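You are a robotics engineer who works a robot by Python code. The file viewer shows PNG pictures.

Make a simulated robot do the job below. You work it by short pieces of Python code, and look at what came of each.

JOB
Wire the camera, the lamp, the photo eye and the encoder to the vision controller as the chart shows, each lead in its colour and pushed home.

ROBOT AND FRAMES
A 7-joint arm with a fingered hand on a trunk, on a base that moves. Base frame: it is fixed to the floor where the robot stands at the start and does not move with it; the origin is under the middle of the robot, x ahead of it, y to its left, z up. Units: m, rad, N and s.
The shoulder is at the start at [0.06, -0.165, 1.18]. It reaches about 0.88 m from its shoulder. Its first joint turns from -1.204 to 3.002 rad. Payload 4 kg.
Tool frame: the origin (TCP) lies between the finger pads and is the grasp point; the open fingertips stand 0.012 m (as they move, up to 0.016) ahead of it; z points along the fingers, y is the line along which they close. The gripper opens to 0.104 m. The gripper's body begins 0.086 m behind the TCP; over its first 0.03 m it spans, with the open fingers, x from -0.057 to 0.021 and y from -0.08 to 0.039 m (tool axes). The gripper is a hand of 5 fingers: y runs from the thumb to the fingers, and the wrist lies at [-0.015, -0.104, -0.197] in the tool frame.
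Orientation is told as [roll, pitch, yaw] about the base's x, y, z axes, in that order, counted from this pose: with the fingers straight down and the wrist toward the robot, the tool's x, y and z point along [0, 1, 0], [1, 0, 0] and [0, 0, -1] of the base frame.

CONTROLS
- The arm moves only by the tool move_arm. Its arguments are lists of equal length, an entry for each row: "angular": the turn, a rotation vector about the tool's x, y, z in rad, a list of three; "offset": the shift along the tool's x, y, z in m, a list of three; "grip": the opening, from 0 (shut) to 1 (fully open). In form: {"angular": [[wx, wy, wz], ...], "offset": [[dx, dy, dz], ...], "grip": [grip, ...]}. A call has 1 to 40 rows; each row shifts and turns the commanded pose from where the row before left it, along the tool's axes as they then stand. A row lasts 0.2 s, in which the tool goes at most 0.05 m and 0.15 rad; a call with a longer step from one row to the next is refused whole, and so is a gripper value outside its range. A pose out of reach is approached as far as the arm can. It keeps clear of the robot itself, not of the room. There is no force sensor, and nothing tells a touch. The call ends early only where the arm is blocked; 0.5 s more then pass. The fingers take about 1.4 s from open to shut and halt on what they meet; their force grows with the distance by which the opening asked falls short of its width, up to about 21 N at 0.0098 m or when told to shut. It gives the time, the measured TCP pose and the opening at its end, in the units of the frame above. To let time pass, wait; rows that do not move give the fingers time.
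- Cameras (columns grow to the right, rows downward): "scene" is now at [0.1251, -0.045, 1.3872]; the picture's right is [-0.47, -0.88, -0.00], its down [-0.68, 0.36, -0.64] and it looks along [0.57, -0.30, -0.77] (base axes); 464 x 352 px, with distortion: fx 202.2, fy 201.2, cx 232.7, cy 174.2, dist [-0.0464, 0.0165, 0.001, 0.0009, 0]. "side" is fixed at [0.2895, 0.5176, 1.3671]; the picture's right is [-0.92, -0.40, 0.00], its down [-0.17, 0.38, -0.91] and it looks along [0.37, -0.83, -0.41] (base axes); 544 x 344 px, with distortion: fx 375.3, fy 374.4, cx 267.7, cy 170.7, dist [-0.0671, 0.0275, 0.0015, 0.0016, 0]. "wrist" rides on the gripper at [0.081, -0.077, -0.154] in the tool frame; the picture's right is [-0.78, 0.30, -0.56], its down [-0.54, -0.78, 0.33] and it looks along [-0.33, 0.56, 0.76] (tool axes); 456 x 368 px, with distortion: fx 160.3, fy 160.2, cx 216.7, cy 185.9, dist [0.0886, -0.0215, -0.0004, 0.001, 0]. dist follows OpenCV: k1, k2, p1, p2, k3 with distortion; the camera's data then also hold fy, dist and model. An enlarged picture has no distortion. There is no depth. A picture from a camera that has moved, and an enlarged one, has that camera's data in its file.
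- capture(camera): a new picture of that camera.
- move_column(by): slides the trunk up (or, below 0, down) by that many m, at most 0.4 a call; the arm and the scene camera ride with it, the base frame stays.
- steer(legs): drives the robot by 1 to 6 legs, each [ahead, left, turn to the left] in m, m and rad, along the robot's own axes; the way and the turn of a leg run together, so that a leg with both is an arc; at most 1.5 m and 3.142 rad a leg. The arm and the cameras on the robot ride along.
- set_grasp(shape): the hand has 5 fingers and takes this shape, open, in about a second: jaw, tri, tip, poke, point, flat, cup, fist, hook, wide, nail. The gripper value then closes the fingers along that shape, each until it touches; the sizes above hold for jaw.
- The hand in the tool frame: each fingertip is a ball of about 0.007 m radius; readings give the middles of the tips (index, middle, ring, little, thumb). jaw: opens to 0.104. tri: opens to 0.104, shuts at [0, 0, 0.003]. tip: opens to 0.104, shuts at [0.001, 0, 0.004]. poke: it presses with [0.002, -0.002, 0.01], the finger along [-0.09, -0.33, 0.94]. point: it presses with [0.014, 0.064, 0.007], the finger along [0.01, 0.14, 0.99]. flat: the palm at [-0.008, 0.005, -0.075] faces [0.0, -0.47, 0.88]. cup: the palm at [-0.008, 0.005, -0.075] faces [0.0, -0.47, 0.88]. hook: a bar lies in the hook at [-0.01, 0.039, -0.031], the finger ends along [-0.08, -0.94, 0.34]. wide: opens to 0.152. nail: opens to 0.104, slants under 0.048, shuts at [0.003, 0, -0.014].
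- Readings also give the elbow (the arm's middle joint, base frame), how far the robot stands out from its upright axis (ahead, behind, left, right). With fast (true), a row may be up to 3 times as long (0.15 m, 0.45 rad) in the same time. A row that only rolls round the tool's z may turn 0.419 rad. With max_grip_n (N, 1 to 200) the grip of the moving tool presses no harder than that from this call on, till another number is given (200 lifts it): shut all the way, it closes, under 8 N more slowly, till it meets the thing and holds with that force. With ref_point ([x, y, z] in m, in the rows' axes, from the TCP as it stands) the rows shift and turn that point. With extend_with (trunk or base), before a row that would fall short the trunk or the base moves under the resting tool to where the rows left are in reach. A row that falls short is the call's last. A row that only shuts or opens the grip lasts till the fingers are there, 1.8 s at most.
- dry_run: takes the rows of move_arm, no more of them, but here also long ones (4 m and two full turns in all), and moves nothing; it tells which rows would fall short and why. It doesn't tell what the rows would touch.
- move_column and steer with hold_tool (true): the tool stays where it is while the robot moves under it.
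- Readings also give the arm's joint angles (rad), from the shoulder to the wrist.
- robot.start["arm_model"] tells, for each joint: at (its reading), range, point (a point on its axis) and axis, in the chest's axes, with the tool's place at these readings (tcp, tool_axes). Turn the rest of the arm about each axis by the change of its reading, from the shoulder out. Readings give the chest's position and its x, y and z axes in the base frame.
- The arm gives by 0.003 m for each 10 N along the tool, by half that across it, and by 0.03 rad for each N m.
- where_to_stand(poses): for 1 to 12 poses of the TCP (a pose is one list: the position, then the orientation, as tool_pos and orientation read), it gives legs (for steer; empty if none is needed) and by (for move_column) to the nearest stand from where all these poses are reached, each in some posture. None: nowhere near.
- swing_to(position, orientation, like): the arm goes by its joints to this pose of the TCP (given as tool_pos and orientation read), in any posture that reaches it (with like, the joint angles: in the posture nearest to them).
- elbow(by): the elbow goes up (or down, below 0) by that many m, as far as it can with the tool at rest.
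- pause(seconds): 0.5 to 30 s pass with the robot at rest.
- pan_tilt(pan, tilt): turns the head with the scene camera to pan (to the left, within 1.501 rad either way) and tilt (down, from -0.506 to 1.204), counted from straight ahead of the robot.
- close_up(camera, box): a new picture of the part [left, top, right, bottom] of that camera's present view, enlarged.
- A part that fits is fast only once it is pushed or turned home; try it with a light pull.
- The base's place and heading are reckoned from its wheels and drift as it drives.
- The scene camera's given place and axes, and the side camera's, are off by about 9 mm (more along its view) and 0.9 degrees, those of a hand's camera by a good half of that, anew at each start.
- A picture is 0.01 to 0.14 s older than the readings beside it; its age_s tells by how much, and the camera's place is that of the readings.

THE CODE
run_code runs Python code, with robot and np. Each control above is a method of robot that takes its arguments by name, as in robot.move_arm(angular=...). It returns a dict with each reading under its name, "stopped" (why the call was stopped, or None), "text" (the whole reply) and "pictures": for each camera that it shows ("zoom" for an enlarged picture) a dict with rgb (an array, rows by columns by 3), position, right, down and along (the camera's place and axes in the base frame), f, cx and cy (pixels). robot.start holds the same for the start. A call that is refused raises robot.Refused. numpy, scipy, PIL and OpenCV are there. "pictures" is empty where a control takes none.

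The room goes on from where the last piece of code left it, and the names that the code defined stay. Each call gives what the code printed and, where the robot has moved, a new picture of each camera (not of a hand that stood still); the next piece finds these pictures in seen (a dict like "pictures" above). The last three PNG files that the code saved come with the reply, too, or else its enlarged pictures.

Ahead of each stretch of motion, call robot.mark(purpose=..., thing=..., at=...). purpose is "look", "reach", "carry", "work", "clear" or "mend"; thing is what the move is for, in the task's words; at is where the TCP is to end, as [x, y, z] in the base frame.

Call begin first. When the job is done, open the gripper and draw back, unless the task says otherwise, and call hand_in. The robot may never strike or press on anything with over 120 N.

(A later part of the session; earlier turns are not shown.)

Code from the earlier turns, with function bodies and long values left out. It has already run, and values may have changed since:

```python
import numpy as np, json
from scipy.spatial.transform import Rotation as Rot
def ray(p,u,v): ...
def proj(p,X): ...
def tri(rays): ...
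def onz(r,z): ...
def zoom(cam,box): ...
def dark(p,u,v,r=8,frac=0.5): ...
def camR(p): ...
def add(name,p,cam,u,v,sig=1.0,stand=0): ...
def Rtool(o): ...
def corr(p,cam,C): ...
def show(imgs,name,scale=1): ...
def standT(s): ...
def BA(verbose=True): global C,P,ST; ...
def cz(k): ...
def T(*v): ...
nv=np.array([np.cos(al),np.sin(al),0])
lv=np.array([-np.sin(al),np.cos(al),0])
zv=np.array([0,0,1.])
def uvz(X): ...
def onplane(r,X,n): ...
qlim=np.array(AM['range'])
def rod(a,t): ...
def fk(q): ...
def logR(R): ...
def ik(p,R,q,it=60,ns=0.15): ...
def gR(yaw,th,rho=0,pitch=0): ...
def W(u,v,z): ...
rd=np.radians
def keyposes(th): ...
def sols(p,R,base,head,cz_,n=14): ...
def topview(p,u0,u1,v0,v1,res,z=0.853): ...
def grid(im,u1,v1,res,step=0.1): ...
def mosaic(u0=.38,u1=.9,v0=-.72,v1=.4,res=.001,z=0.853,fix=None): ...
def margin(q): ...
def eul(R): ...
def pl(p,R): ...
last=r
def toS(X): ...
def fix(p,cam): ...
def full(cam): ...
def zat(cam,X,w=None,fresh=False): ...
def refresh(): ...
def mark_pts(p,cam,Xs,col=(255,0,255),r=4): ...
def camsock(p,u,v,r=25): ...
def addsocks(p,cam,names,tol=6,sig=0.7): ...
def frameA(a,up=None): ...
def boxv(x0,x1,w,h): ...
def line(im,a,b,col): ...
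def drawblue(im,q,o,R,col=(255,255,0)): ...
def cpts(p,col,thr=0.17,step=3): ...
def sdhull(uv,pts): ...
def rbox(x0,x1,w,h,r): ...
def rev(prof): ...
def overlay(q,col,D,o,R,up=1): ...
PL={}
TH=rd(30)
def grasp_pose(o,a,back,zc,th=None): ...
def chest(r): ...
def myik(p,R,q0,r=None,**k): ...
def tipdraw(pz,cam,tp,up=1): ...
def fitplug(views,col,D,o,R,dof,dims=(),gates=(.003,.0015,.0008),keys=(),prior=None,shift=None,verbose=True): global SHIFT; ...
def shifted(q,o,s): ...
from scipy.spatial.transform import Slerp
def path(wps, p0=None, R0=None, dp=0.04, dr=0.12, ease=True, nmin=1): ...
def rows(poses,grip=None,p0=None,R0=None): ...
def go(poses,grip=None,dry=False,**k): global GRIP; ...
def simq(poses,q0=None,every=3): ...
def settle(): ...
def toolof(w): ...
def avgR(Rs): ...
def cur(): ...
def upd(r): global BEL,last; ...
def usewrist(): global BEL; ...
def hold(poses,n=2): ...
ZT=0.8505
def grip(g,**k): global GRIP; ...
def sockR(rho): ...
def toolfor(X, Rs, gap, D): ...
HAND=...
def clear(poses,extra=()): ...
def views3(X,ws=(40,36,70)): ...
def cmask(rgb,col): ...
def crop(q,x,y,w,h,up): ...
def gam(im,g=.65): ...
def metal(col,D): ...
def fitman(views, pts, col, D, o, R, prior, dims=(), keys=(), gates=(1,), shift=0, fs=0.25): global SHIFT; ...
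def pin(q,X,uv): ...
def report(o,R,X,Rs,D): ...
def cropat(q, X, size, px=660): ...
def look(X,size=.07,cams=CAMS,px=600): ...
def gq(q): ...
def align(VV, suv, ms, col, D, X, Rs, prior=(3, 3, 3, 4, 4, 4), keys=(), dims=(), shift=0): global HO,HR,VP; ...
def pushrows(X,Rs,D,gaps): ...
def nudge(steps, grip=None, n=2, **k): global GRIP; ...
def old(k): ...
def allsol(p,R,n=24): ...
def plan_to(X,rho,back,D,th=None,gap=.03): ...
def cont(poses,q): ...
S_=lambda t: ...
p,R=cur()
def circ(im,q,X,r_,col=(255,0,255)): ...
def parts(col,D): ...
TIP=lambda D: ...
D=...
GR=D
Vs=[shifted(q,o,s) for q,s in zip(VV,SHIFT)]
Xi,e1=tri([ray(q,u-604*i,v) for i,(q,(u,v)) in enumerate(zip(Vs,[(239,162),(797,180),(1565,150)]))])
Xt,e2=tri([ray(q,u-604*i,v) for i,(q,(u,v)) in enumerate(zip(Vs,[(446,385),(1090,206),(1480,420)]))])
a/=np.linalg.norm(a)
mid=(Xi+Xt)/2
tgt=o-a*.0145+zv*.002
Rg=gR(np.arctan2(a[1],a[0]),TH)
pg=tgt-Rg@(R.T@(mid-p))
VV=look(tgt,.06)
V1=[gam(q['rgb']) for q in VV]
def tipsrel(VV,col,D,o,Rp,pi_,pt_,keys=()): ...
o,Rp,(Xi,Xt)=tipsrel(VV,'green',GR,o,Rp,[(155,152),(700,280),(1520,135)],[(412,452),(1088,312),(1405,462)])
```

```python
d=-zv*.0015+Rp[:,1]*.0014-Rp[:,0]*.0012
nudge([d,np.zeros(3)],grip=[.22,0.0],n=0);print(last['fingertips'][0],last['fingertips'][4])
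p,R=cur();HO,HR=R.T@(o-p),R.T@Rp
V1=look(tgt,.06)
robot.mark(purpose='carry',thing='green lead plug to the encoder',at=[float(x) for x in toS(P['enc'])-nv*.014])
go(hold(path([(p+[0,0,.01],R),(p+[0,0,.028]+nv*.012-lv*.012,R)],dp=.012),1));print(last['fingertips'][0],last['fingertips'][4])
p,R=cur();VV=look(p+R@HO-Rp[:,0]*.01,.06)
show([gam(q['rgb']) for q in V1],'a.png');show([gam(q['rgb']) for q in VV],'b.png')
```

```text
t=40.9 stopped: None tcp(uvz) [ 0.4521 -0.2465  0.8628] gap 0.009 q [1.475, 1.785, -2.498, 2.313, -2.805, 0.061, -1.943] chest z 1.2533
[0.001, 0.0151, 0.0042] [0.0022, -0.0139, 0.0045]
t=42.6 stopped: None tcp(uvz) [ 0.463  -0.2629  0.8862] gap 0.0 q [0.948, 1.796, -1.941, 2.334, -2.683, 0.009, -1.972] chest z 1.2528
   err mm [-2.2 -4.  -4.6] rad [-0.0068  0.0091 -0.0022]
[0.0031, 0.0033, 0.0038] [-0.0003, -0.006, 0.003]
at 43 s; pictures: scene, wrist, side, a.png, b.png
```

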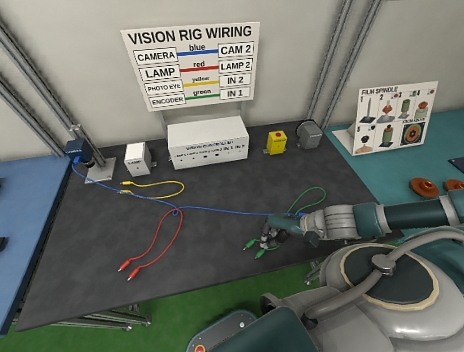

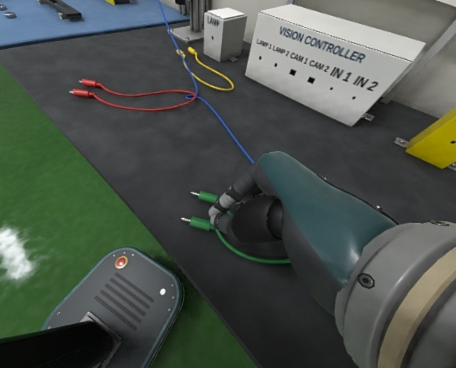

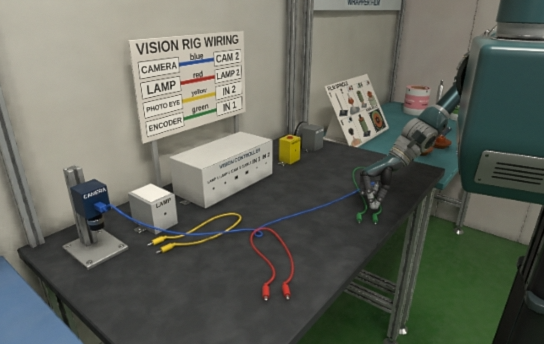

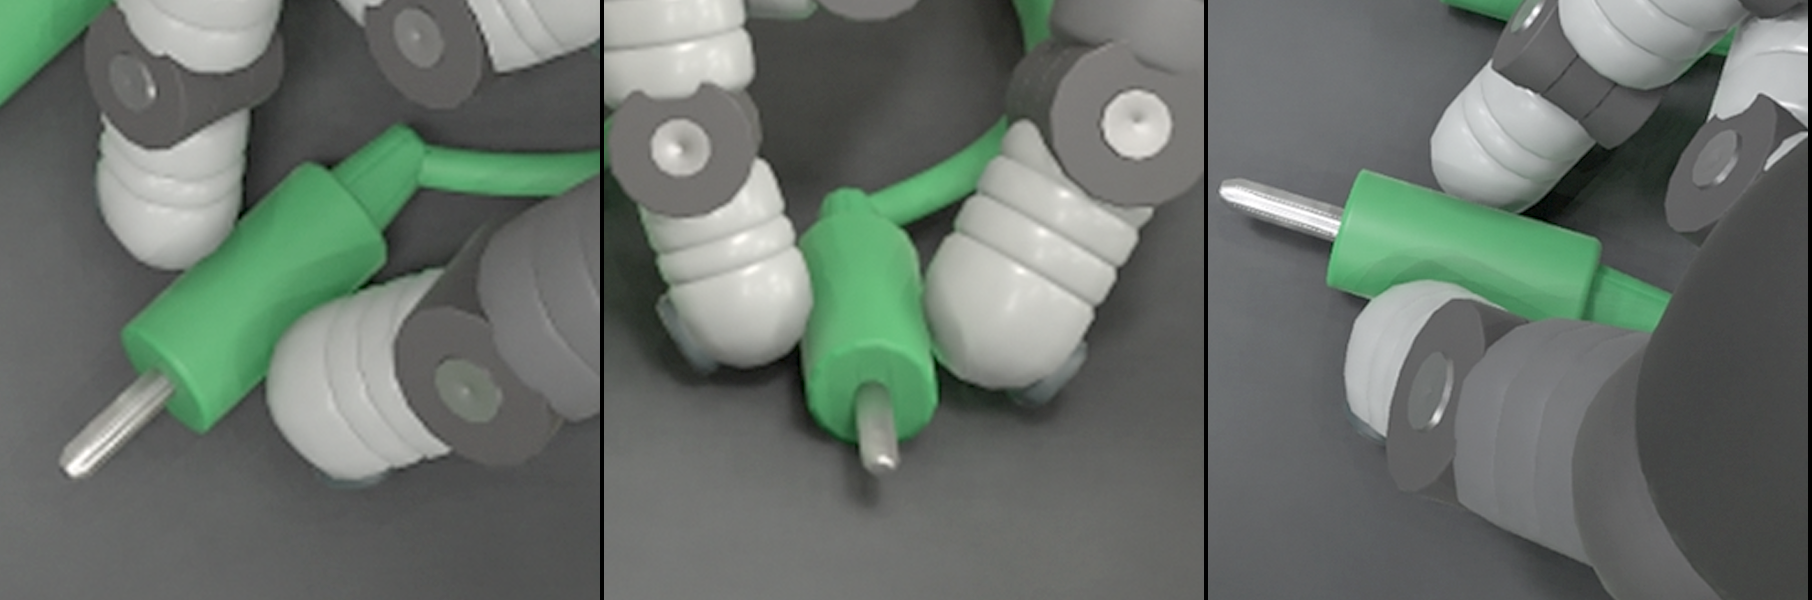

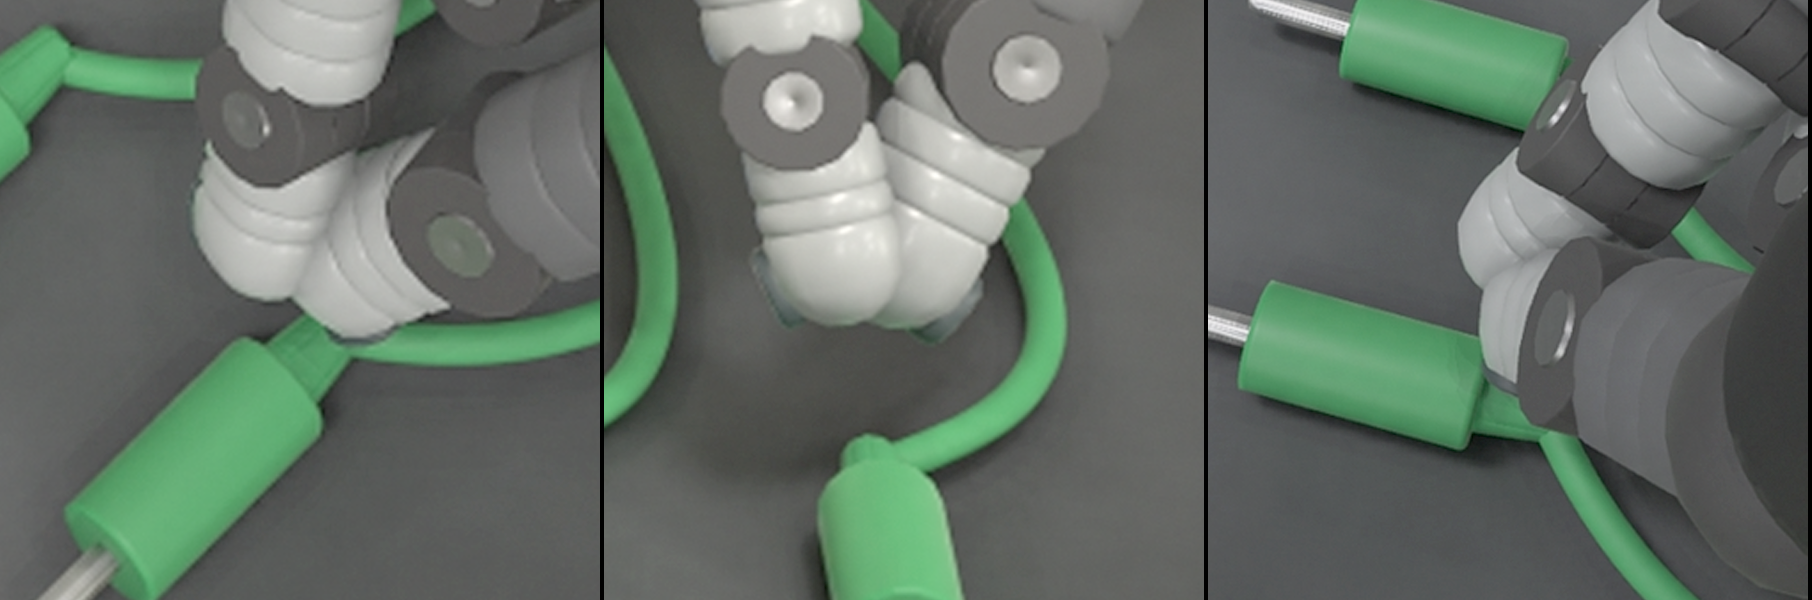

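```python
def manifold(p,R,q0,n=30,step=.12):
    c,A=chest(last);pl_,Rl=A.T@(p-c),A.T@R;out=[]
    global qlim
    keep=qlim.copy();qlim=np.tile([-9.,9.],(7,1))
    q,e,ps=ik(pl_,Rl,np.array(q0,float),ns=0)
    for sgn in(1,-1):
        qq=q.copy();prev=None;seq=[]
        for i in range(n):
            pp,RR,ps,ax=fk(qq);J=np.vstack([np.cross(ax,pp-ps).T,ax.T]);v=np.linalg.svd(J)[2][-1]
            v=v*(np.sign(v@prev) if prev is not None else sgn);prev=v
            qq,e,ps=ik(pl_,Rl,qq+v*step*3,it=12,ns=0);seq.append((qq.copy(),uvz(A@ps[3]+c)))
        out=seq[::-1]+[(q,None)] if sgn==1 else out+seq
    qlim=keep;return out
for thd in(20,12):
    pg,Rg=grasp_pose(o,a,.0145,ZT+.004,rd(thd));print('theta',thd)
    for q,el in manifold(pg,Rg,last['joint angles'],n=16)[::2]:
        if el is not None: print('  %.2f'%margin(q),q.round(2),el.round(2))
```

```text
theta 20
  -1.90 [ 3.82  3.7  -1.33  2.4  -3.16  2.23 -4.9 ] [ 0.4  -0.05  1.02]
  -1.50 [ 3.46  3.72 -1.67  2.4  -2.83  2.19 -4.51] [ 0.31 -0.07  0.97]
  -1.14 [ 3.09  3.63 -2.02  2.4  -2.53  2.03 -4.14] [ 0.22 -0.12  0.94]
  -0.84 [ 2.75  3.41 -2.34  2.4  -2.3   1.75 -3.82] [ 0.13 -0.21  0.94]
  -0.53 [ 2.46  3.06 -2.58  2.4  -2.15  1.37 -3.53] [ 0.08 -0.34  0.98]
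  -0.25 [ 2.23  2.64 -2.73  2.4  -2.11  0.95 -3.25] [ 0.09 -0.47  1.06]
  -0.24 [ 2.03  2.25 -2.8   2.4  -2.23  0.57 -2.89] [ 0.16 -0.56  1.14]
  -0.21 [ 1.85  1.98 -2.78  2.4  -2.57  0.37 -2.41] [ 0.23 -0.59  1.2 ]
  -0.48 [ 1.31  1.73 -2.39  2.4  -3.35  0.31 -1.49] [ 0.31 -0.59  1.25]
  -0.69 [ 0.84  1.69 -1.96  2.4  -3.55  0.33 -1.25] [ 0.33 -0.59  1.26]
  -0.82 [ 0.34  1.68 -1.49  2.4  -3.68  0.36 -1.09] [ 0.34 -0.59  1.27]
  -0.93 [-0.17  1.7  -1.02  2.4  -3.8   0.4  -0.95] [ 0.36 -0.58  1.28]
  -1.09 [-0.66  1.78 -0.58  2.4  -3.95  0.48 -0.73] [ 0.39 -0.57  1.29]
  -1.27 [-1.04  2.03 -0.35  2.4  -4.13  0.71 -0.41] [ 0.47 -0.52  1.31]
  -1.31 [-1.29  2.45 -0.36  2.4  -4.18  1.11 -0.1 ] [ 0.56 -0.41  1.31]
  -1.23 [-1.5   2.88 -0.49  2.4  -4.09  1.53  0.18] [ 0.6  -0.27  1.26]
theta 12
  -1.07 [-1.46  2.85 -0.41  2.47 -3.93  1.49 -0.01] [ 0.6  -0.27  1.27]
  -1.11 [-1.28  2.4  -0.29  2.47 -3.97  1.12 -0.36] [ 0.56 -0.42  1.31]
  -1.00 [-1.07  1.99 -0.28  2.47 -3.86  0.79 -0.76] [ 0.46 -0.53  1.3 ]
  -0.80 [-0.71  1.73 -0.51  2.47 -3.66  0.63 -1.12] [ 0.39 -0.57  1.28]
  -0.70 [-0.21  1.66 -0.96  2.47 -3.56  0.58 -1.27] [ 0.36 -0.58  1.26]
  -0.65 [ 0.31  1.65 -1.46  2.47 -3.51  0.57 -1.35] [ 0.35 -0.58  1.26]
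  -0.59 [ 0.82  1.65 -1.95  2.47 -3.46  0.55 -1.43] [ 0.34 -0.59  1.25]
  -0.51 [ 1.33  1.69 -2.43  2.47 -3.37  0.53 -1.55] [ 0.32 -0.59  1.24]
  -0.31 [ 1.96  2.05 -2.88  2.47 -2.79  0.56 -2.35] [ 0.21 -0.58  1.18]
  -0.29 [ 2.11  2.36 -2.85  2.47 -2.47  0.74 -2.85] [ 0.13 -0.54  1.11]
  -0.27 [ 2.27  2.77 -2.76  2.47 -2.32  1.05 -3.28] [ 0.08 -0.44  1.04]
  -0.63 [ 2.49  3.19 -2.59  2.47 -2.33  1.41 -3.63] [ 0.07 -0.3   0.97]
  -0.97 [ 2.77  3.54 -2.33  2.47 -2.46  1.73 -3.98] [ 0.13 -0.17  0.95]
  -1.32 [ 3.14  3.75 -1.98  2.47 -2.66  1.95 -4.32] [ 0.22 -0.08  0.96]
  -1.68 [ 3.53  3.82 -1.6   2.47 -2.91  2.07 -4.68] [ 0.32 -0.04  1.  ]
  -2.05 [ 3.92  3.77 -1.23  2.47 -3.18  2.11 -5.06] [ 0.41 -0.03  1.04]
at 43 s; pictures: none, as the robot has not moved
```

```python
THN=rd(20)
pg,Rg=grasp_pose(o,a,.0145,ZT+.001,THN)
fake=dict(last);fake['chest position']=list(np.array(last['chest position'])+[0,0,.07])
c,A=chest(fake);q0=np.array(last['joint angles'])
for seed in([.84,1.69,-1.96,2.4,-.41,-.33,1.89],[-.2,1.2,-.6,2.3,.6,-.6,.6],[-.5,.6,.2,2.3,1.1,-1.1,-.1]):
    ph=pg+[0,0,.085]+nv*.015
    qs,e,ps=myik(ph,Rg,seed,r=fake);print(qs.round(2),'%.3f %.2f'%(e,margin(qs)),uvz(ps[3]))
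    poses=[]
    for t in np.linspace(0,1,41):
        p_,R_,_,_=fk(q0+(qs-q0)*t);poses.append((A@p_+c,A@R_))
    print('  min z',min(min((p_+R_@np.array(h))[2]-r_ for h,r_ in HAND) for p_,R_ in poses)-ZT,'max dev',max(np.linalg.norm(p_-ph) for p_,_ in poses))
    for rho in(10,30):
        pe_,Re_=plan_to(toS(P['enc']),rd(rho),.015,GR,THN,gap=-.02);sl2=Slerp([0,1],Rot.from_matrix([Rg,Re_]))
        psB=path([(pg,Rg),(pg+[0,0,.025]+nv*.005,Rg),(W(.56,-.38,.93),sl2(.4).as_matrix()),(W(.72,-.58,.91),sl2(.95).as_matrix()),(pe_,Re_)],ph,Rg)
        q=qs;mm=9;ee=0
        for p_,R_ in psB: q,e,_=myik(p_,R_,q,r=fake,it=20,ns=.1);mm=min(mm,margin(q));ee=max(ee,e)
        print('  rho',rho,q.round(2),'%.2f %.3f'%(mm,ee))
```

```text
[ 0.52  1.7  -1.59  2.41 -0.33 -0.32  1.88] 0.000 0.11 [ 0.336  -0.5867  1.3432]
  min z 0.07484043755126857 max dev 0.10029346232612883
  rho 10 [ 0.82  1.14 -1.17  0.93  0.9  -0.94  2.02] 0.18 0.000
  rho 30 [ 0.82  1.08 -1.03  0.62  1.41 -0.92  1.51] 0.21 0.000
[ 0.03  1.71 -1.13  2.41 -0.5  -0.35  2.08] 0.000 0.11 [ 0.3553 -0.581   1.3538]
  min z 0.07530108043201245 max dev 0.09713074099436919
  rho 10 [ 0.8   1.13 -1.13  0.93  0.89 -0.95  2.01] 0.18 0.000
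  rho 30 [ 0.81  1.08 -0.99  0.62  1.39 -0.93  1.51] 0.21 0.000
[-0.72  0.27  0.5   2.41  1.03 -1.26 -0.23] 0.000 0.11 [ 0.094  -0.4032  1.0665]
  min z 0.07127520197151482 max dev 0.3444667403320112
  rho 10 [ 0.53  0.54  0.52  0.93 -0.18 -1.18  1.31] 0.18 0.000
  rho 30 [ 0.61  0.8   0.2   0.62  0.48 -1.19  1.29] 0.21 0.000
at 43 s; pictures: none, as the robot has not moved
```

```python
robot.mark(purpose='mend',thing='green lead plug',at=[float(x) for x in pg])
upd(robot.move_column(by=0.07))
ph=pg+[0,0,.075]+nv*.012
qs,e,ps=myik(ph,Rg,[.5,1.7,-1.59,2.41,-.33,-.32,1.88]);print(qs)
upd(robot.swing_to(position=[float(x) for x in ph],orientation=eul(Rg),like=[float(x) for x in qs]))
upd(robot.set_grasp(shape='nail'));GRIP=1.0;print(last['fingertips'])
go(hold(path([(pg+[0,0,.04],Rg)],nmin=6),2),grip=.22);print(last['fingertips'])
p,R=cur();VV=look(p-zv*.008,.11);show([gam(q['rgb']) for q in VV],'a.png')
```

```text
t=44.4 stopped: None tcp(uvz) [ 0.4636 -0.2624  0.9567] gap 0.0 q [0.956, 1.794, -1.95, 2.328, -2.557, 0.009, -2.1] chest z 1.3216
[ 0.3982  1.682  -1.4943  2.3858 -0.4328 -0.3266  1.9733]
t=50.0 stopped: None tcp(uvz) [ 0.4621 -0.2491  0.9289] gap 0.0 q [0.483, 1.665, -1.576, 2.389, -0.387, -0.344, 1.92] chest z 1.3237
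t=50.9 stopped: None tcp(uvz) [ 0.462  -0.2491  0.9289] gap 0.095 q [0.482, 1.665, -1.576, 2.389, -0.387, -0.344, 1.918] chest z 1.3237
[[0.001, 0.0535, 0.0037], [-0.0092, -0.0039, -0.0489], [-0.0248, -0.0067, -0.0604], [-0.0358, -0.0076, -0.0646], [-0.0009, -0.057, 0.0018]]
t=53.9 stopped: None tcp(uvz) [ 0.4508 -0.2505  0.8939] gap 0.0232 q [0.463, 1.581, -1.651, 2.313, -0.604, -0.384, 2.082] chest z 1.3237
   err mm [ 0.1 -1.1 -0.1] rad [ 0.0002 -0.0003  0.0009]
[[0.0023, 0.0193, -0.0137], [-0.0089, -0.0038, -0.0474], [-0.0256, -0.0071, -0.0546], [-0.0374, -0.0078, -0.0622], [0.0026, -0.02, -0.015]]
at 54 s; pictures: scene, wrist, side, a.png
```

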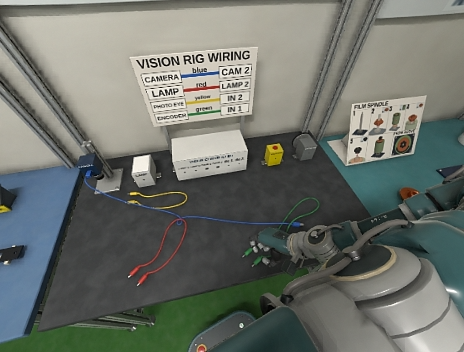

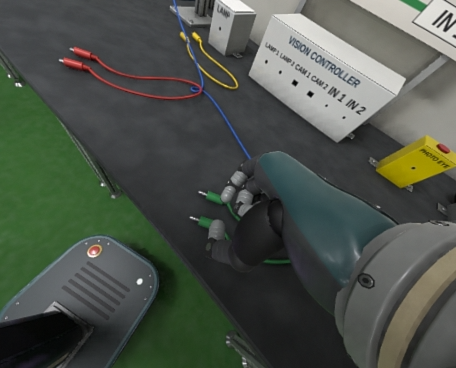

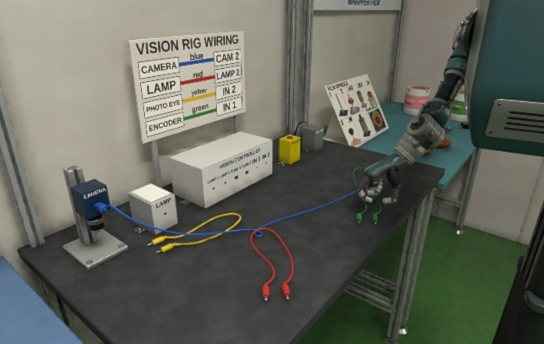

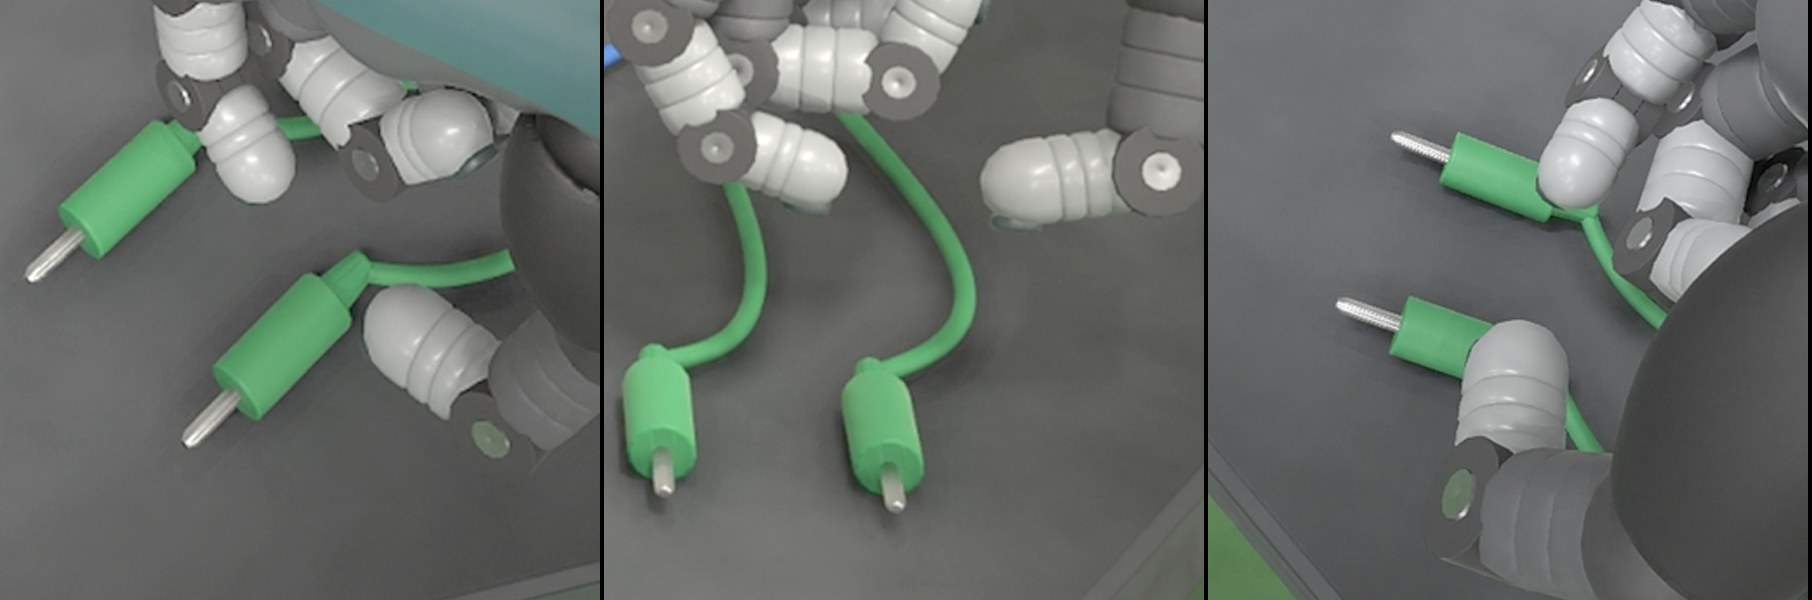

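```python
p,R=cur();VV=look(p+R@np.array([.002,0,-.014]),.10,px=900,cams=['side','scene'])
ims=[]
for q in VV:
    im=gam(q['rgb'])
    for y in np.arange(-.05,.051,.01):
        for z in np.arange(-.044,0.,.01):
            circ(im,q,p+R@np.array([.0025,y,z]),.0003)
    ims.append(im)
show(ims,'a.png');print(last['fingertips'])
```

```text
[[0.0023, 0.0193, -0.0137], [-0.0089, -0.0038, -0.0474], [-0.0256, -0.0071, -0.0546], [-0.0374, -0.0078, -0.0622], [0.0026, -0.02, -0.015]]
at 54 s; pictures: a.png
```

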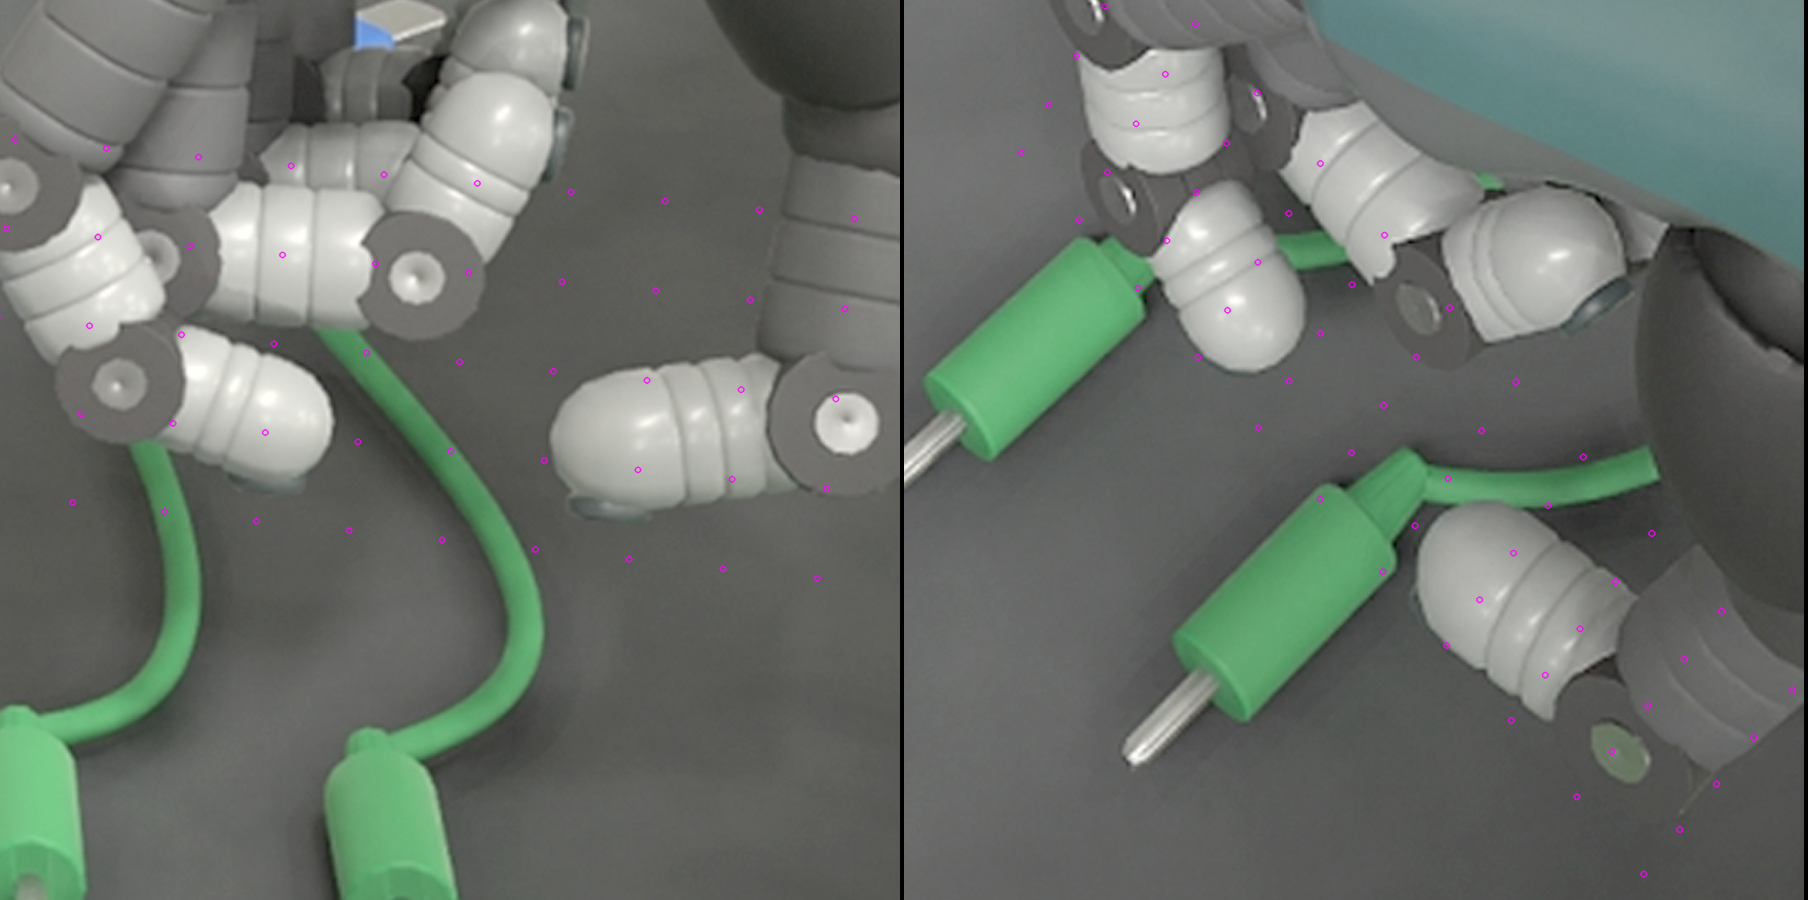

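```python
VV=look(W(.465,-.235,.862),.10)
for nm in('g1','g2'):
    o,Rp,_=fitman(VV,[cpts(q,'green') for q in VV],'green',GR,*PL[nm],[3,3,1,0,1,8],gates=(.004,.0015,.0006),shift=.7)
    PL[nm]=(o,Rp);print(nm,uvz(o),np.degrees(np.arctan2(Rp[1,0],Rp[0,0])))
print('g1 in g2 frame',(PL['g1'][0]-o)@Rp)
THN=rd(13);NP=np.array([.0025,0,-.0145])
a=Rp[:,0]*[1,1,0];a/=np.linalg.norm(a);Rg=gR(np.arctan2(a[1],a[0]),THN);yv=Rg[:,1]
tgt=o-a*.016
def at(lat,k): return (tgt+yv*lat+zv*k-Rg@NP,Rg)
ps_=hold(path([at(-.0025,.017)],dp=.012,dr=.04),2);simq(ps_+[at(-.007,0)]);go(ps_,grip=.175);print(last['fingertips'])
p,R=cur();VV=look(tgt+zv*.006+yv*.008,.085);ims=[]
for q in VV:
    im=overlay(gq(q),'green',GR,o,Rp);circ(im,q,p+R@(NP+[0,.0165,0]),.0068);circ(im,q,p+R@(NP-[0,.017,0]),.0078);ims.append(im)
show(ims,'a.png')
```

```text
fit [(174, 0.14), (153, 0.27), (194, 0.22)] sd [0.4  0.42 0.57 0.43 0.26] shift [[0.5, -1.1], [-0.9, -0.4], [-1.5, 1.0]]
g1 [ 0.4784 -0.2167  0.858 ] 102.69247944082461
fit [(206, 0.2), (172, 0.27), (142, 0.18)] sd [0.5  0.4  0.62 0.46 0.27] shift [[0.6, -1.0], [-1.0, -0.2], [-1.3, 0.9]]
g2 [ 0.4436 -0.2378  0.8583] 104.53200236522777
g1 in g2 frame [ 0.0013 -0.0406 -0.0002]
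0 0.000 m0.21 [ 0.41  1.58 -1.61  2.3  -0.63 -0.39  2.09] el [ 0.35 -0.58  1.31] wr [ 0.39 -0.37  1.07]
3 0.000 m0.24 [ 0.26  1.5  -1.49  2.27 -0.56 -0.48  1.92] el [ 0.36 -0.58  1.28] wr [ 0.39 -0.36  1.05]
6 0.000 m0.25 [ 0.16  1.49 -1.39  2.26 -0.54 -0.49  1.88] el [ 0.36 -0.58  1.28] wr [ 0.39 -0.35  1.05]
7 0.000 m0.30 [ 0.11  1.45 -1.37  2.21 -0.6  -0.48  1.92] el [ 0.36 -0.58  1.26] wr [ 0.38 -0.36  1.03]
t=55.6 stopped: None tcp(uvz) [ 0.4491 -0.251   0.8609] gap 0.0181 q [0.442, 1.482, -1.672, 2.267, -0.531, -0.504, 1.894] chest z 1.3237
   err mm [0.6 1.1 0.3] rad [ 0.0038  0.006  -0.0026]
[[0.003, 0.0171, -0.0128], [-0.0089, -0.0038, -0.0474], [-0.0248, -0.0062, -0.0563], [-0.036, -0.0081, -0.0616], [0.0027, -0.0172, -0.0152]]
at 56 s; pictures: scene, wrist, side, a.png
```

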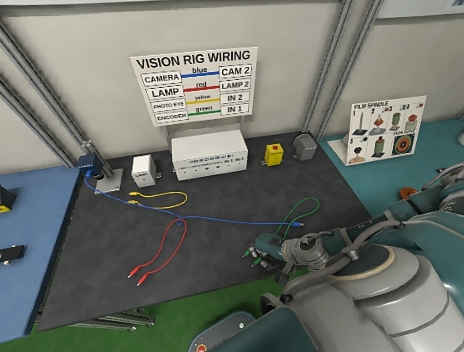

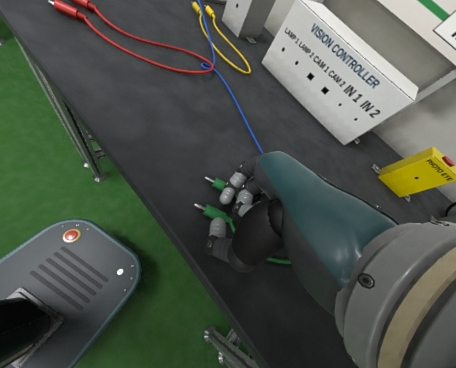

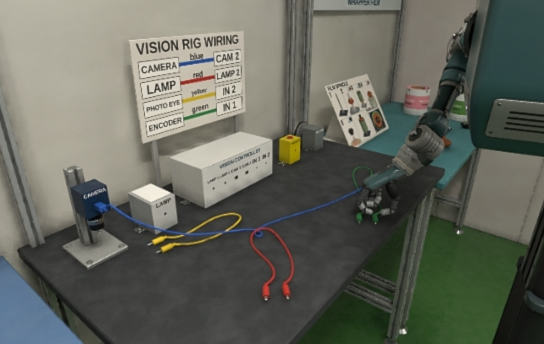

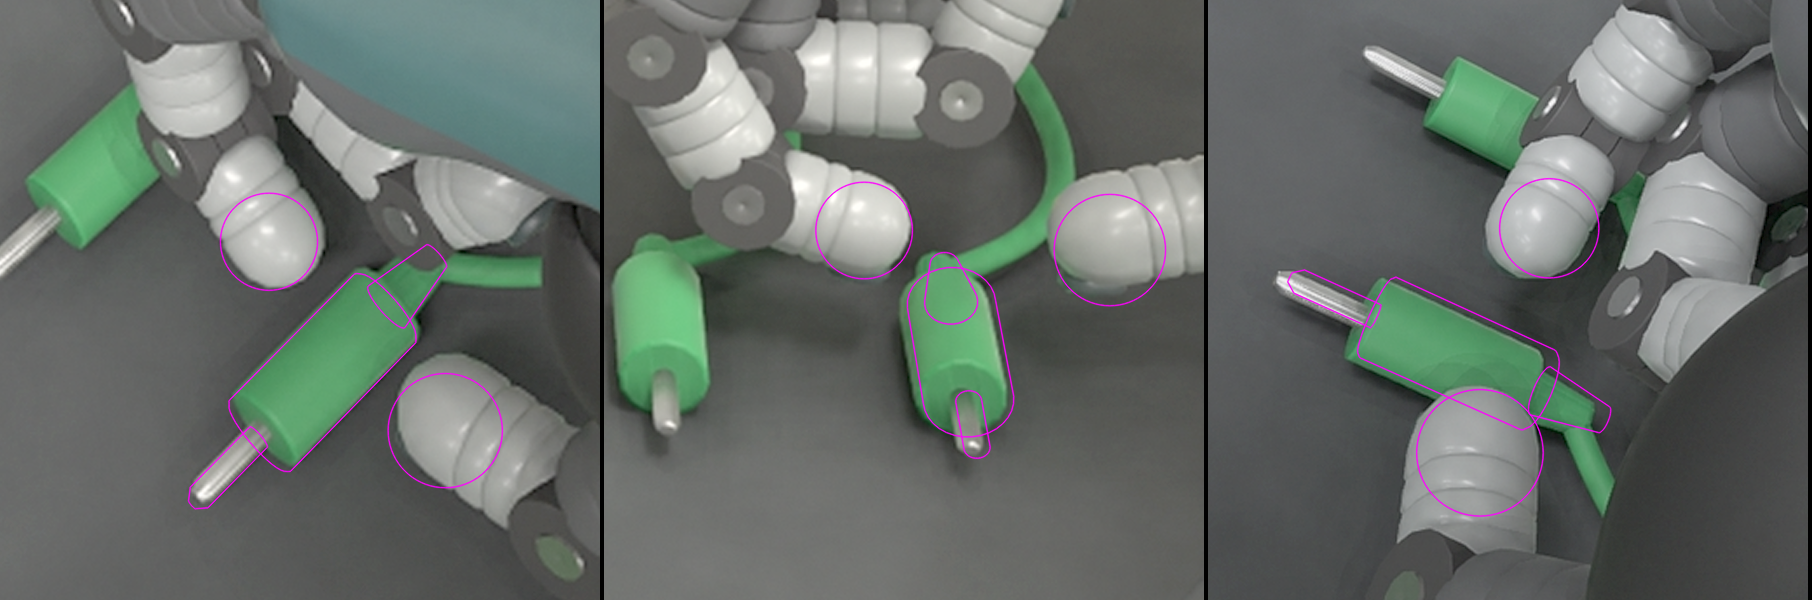

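```python
o,Rp,(Xi,Xt)=tipsrel(VV,'green',GR,o,Rp,[(272,240),(864,228),(1538,226)],[(453,410),(1105,230),(1472,450)])
p,R=cur();print(R.T@(Xi-p),R.T@(Xt-p))
Vs=[shifted(q,o,s) for q,s in zip(VV,SHIFT)]
X,e=tri([ray(Vs[0],167,158),ray(Vs[1],742-604,206),ray(Vs[2],1549-1208,104)]);print('DIP cap',((X-o)@Rp*1e3).round(1),e)
```

```text
fit [(226, 0.18), (198, 0.27), (224, 0.26)] sd [0.39 0.3  0.57 0.44 0.26] shift [[0.8, -0.9], [-1.0, -0.2], [-1.6, 0.5]]
tip in plug frame mm [-14.9 -14.3  18.2] [0.1 0.5 0.6]
tip in plug frame mm [-15.7  18.6  20. ] [0.8 0.2 0.7]
[ 0.0037  0.016  -0.0154] [ 0.0031 -0.0168 -0.0173]
DIP cap [-10.8 -31.4  22.2] [9.607344194821274e-05, 9.507011337460834e-05, 0.0001065699396787473]
at 56 s; pictures: none, as the robot has not moved
```

```python
nudge([-zv*.006,-zv*.005-yv*.0005,-zv*.004-yv*.0012,-zv*.0035-yv*.001],n=1)
V0=look(tgt+zv*.003,.06)
grip(0.0,max_grip_n=5)
V1=look(tgt+zv*.003,.06)
show([gam(q['rgb']) for q in V0],'a.png');show([gam(q['rgb']) for q in V1],'b.png')
```

```text
t=56.7 stopped: None tcp(uvz) [ 0.4466 -0.2539  0.8438] gap 0.0181 q [0.405, 1.443, -1.672, 2.218, -0.618, -0.513, 1.962] chest z 1.3238
t=57.7 stopped: None tcp(uvz) [ 0.4467 -0.2542  0.8435] gap 0.0109 q [0.405, 1.443, -1.672, 2.217, -0.618, -0.513, 1.962] chest z 1.3237
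   tips [0.0029, 0.0112, -0.0145] [0.0037, -0.0144, -0.0156]
at 58 s; pictures: scene, wrist, side, a.png, b.png
```

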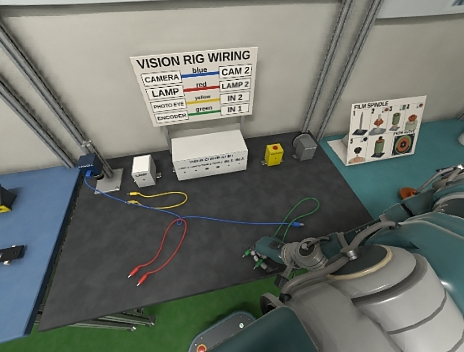

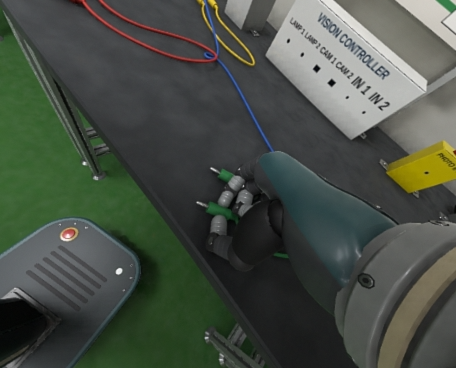

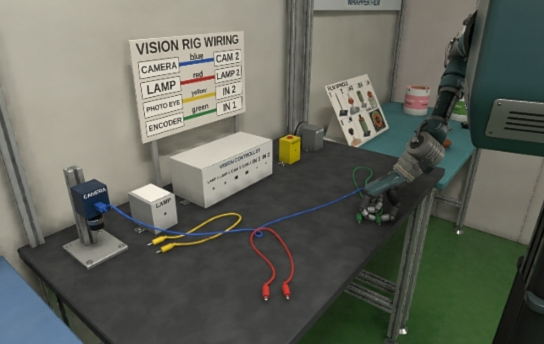

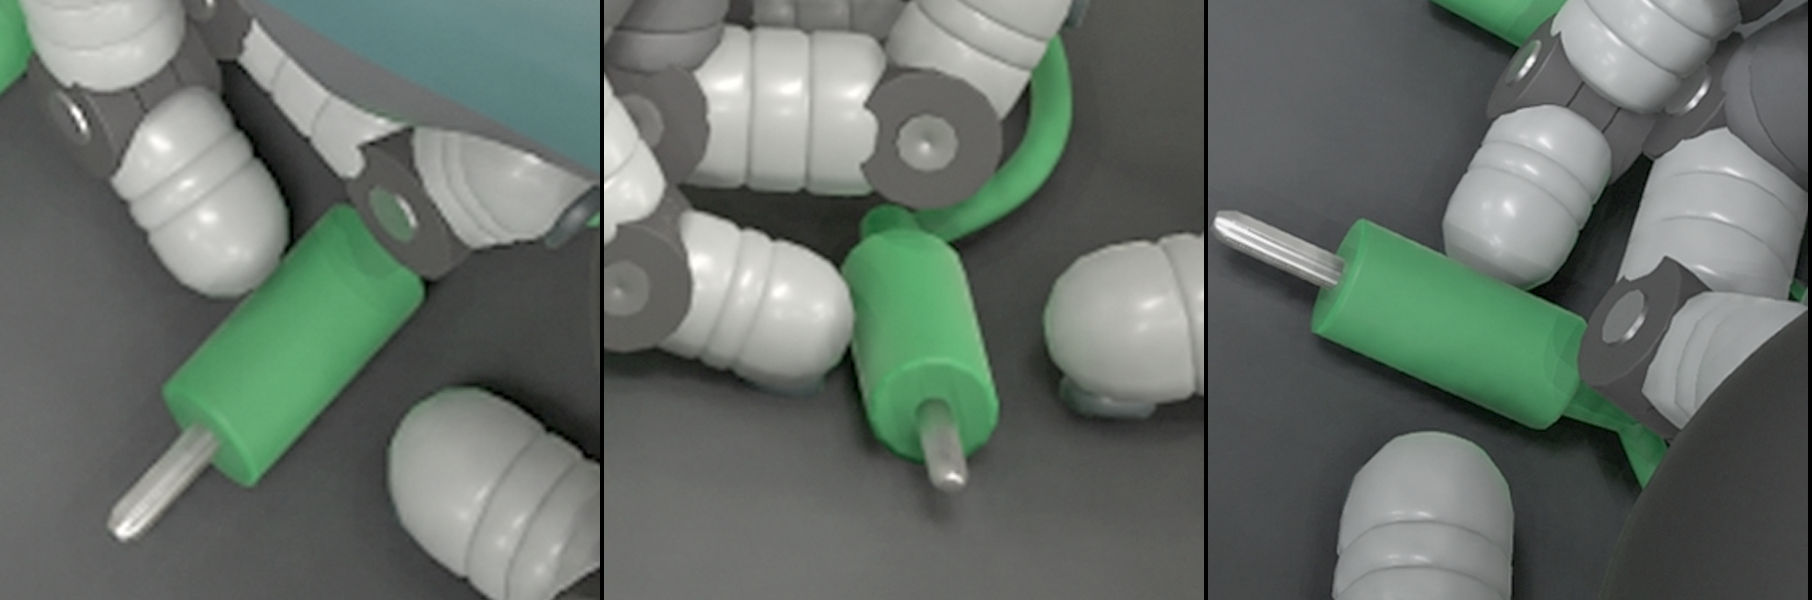

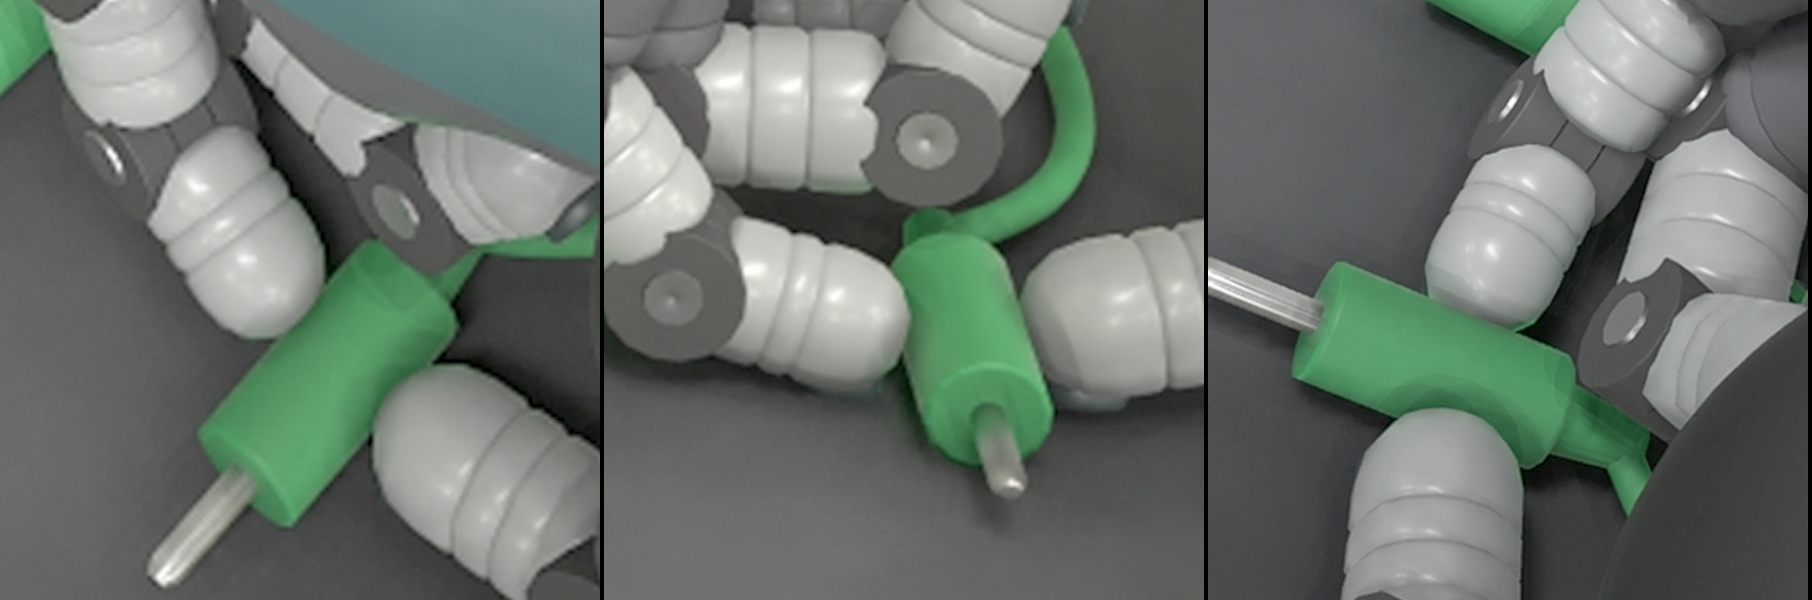

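```python
robot.mark(purpose='carry',thing='green lead plug to the encoder',at=[float(x) for x in toS(P['enc'])-nv*.014])
nudge([zv*.006,zv*.008,zv*.008],n=2);print(last['fingertips'][0],last['fingertips'][4])
p,R=cur();VV=look(p+R@NP,.06);show([gam(q['rgb']) for q in VV],'a.png')
```

```text
t=58.8 stopped: None tcp(uvz) [ 0.4465 -0.2513  0.8647] gap 0.0082 q [0.422, 1.492, -1.662, 2.281, -0.552, -0.513, 1.904] chest z 1.3237
[0.0033, 0.0105, -0.0127] [0.003, -0.0137, -0.0163]
at 59 s; pictures: scene, wrist, side, a.png
```

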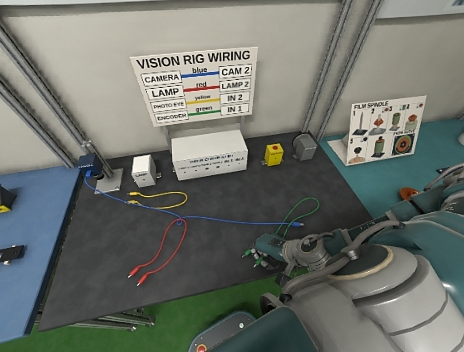

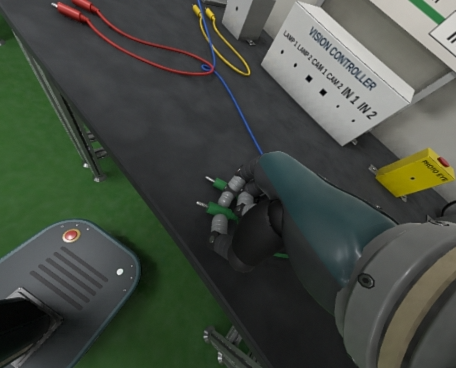

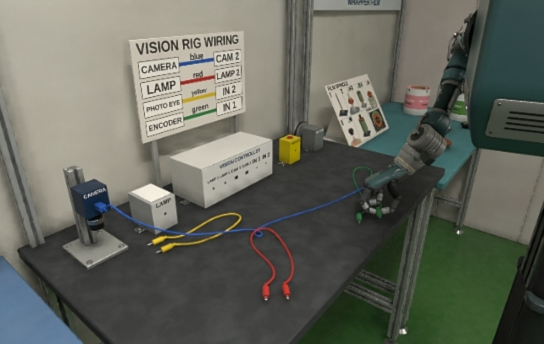

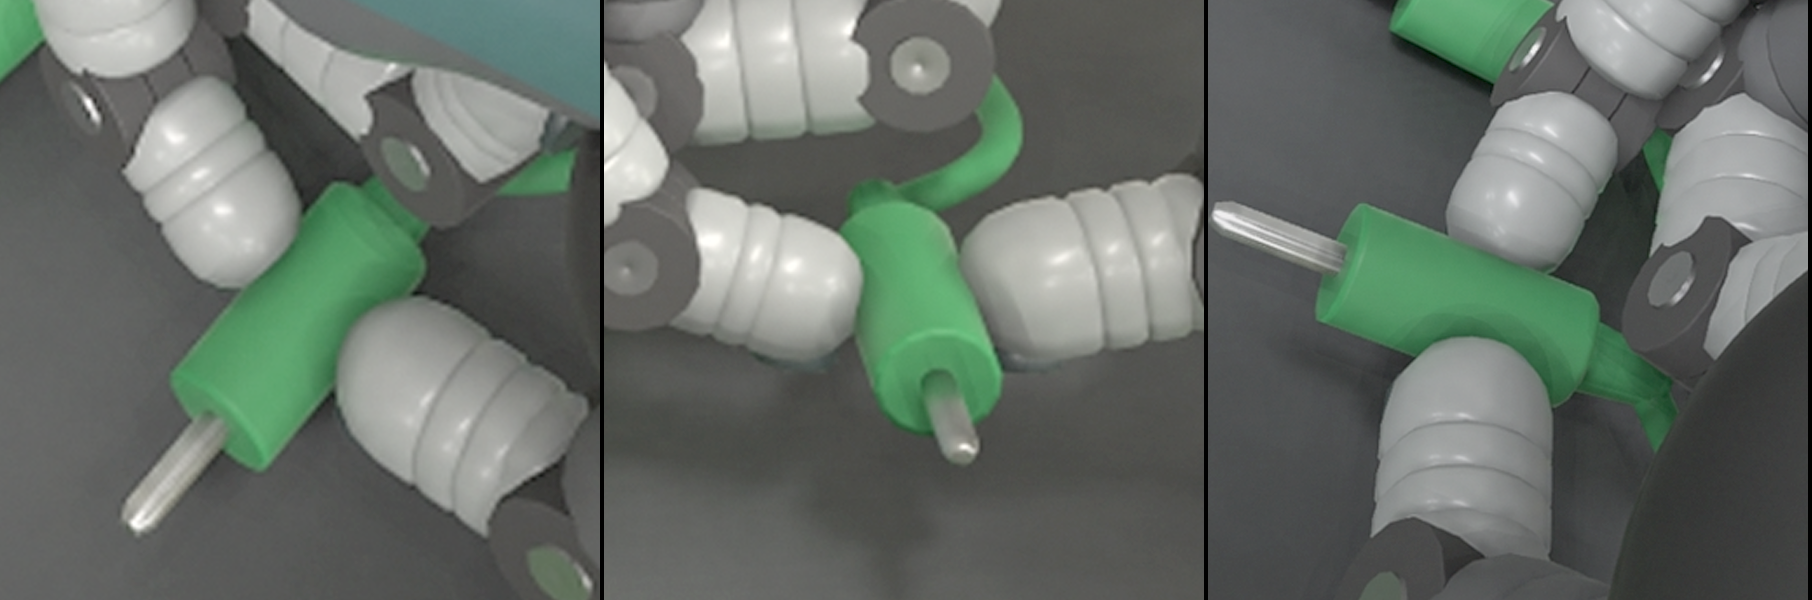

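```python
p,R=cur()
o0=p+R@NP+a*.016-zv*.0015
o,Rp,_=fitman(VV,[cpts(q,'green') for q in VV],'green',GR,o0,PL['g2'][1],[3,3,3,0,6,6],gates=(.003,.0015,.0005),shift=.6,keys=[(0,TIP,134,523,.3),(1,TIP,964-604,450,.4),(2,TIP,1214-1208,214,.3)])
Vs=[shifted(q,o,s) for q,s in zip(VV,SHIFT)]
for pp in([(236,220),(797,282),(1515,200)],[(412,375),(1038,283),(1468,420)]):
    X,e=tri([ray(q,uv[0]-604*i,uv[1]) for i,(q,uv) in enumerate(zip(Vs,pp))]);print('tip in plug frame mm',((X-o)@Rp*1e3).round(1),np.round(np.array(e)*1e3,1))
HO,HR=R.T@(o-p),R.T@Rp;print(HO,HR[:,0],'pitch',np.degrees(Rp[2,0]))
show([overlay(gq(q),'green',GR,o,Rp) for q in Vs],'a.png')
```

```text
fit [(259, 0.2), (206, 0.22), (299, 0.19)] sd [0.44 0.34 0.6  0.4  0.22] shift [[0.9, -0.9], [-0.6, -0.5], [-1.8, 0.4]]
tip in plug frame mm [-15.4 -11.3   2.5] [0.8 0.4 0.8]
tip in plug frame mm [-15.6  11.9   3. ] [0.6 0.3 0.3]
[ 0.0176 -0.0025 -0.0102] [ 0.9699 -0.0861  0.2276] pitch -0.0627144148007792
at 59 s; pictures: a.png
```

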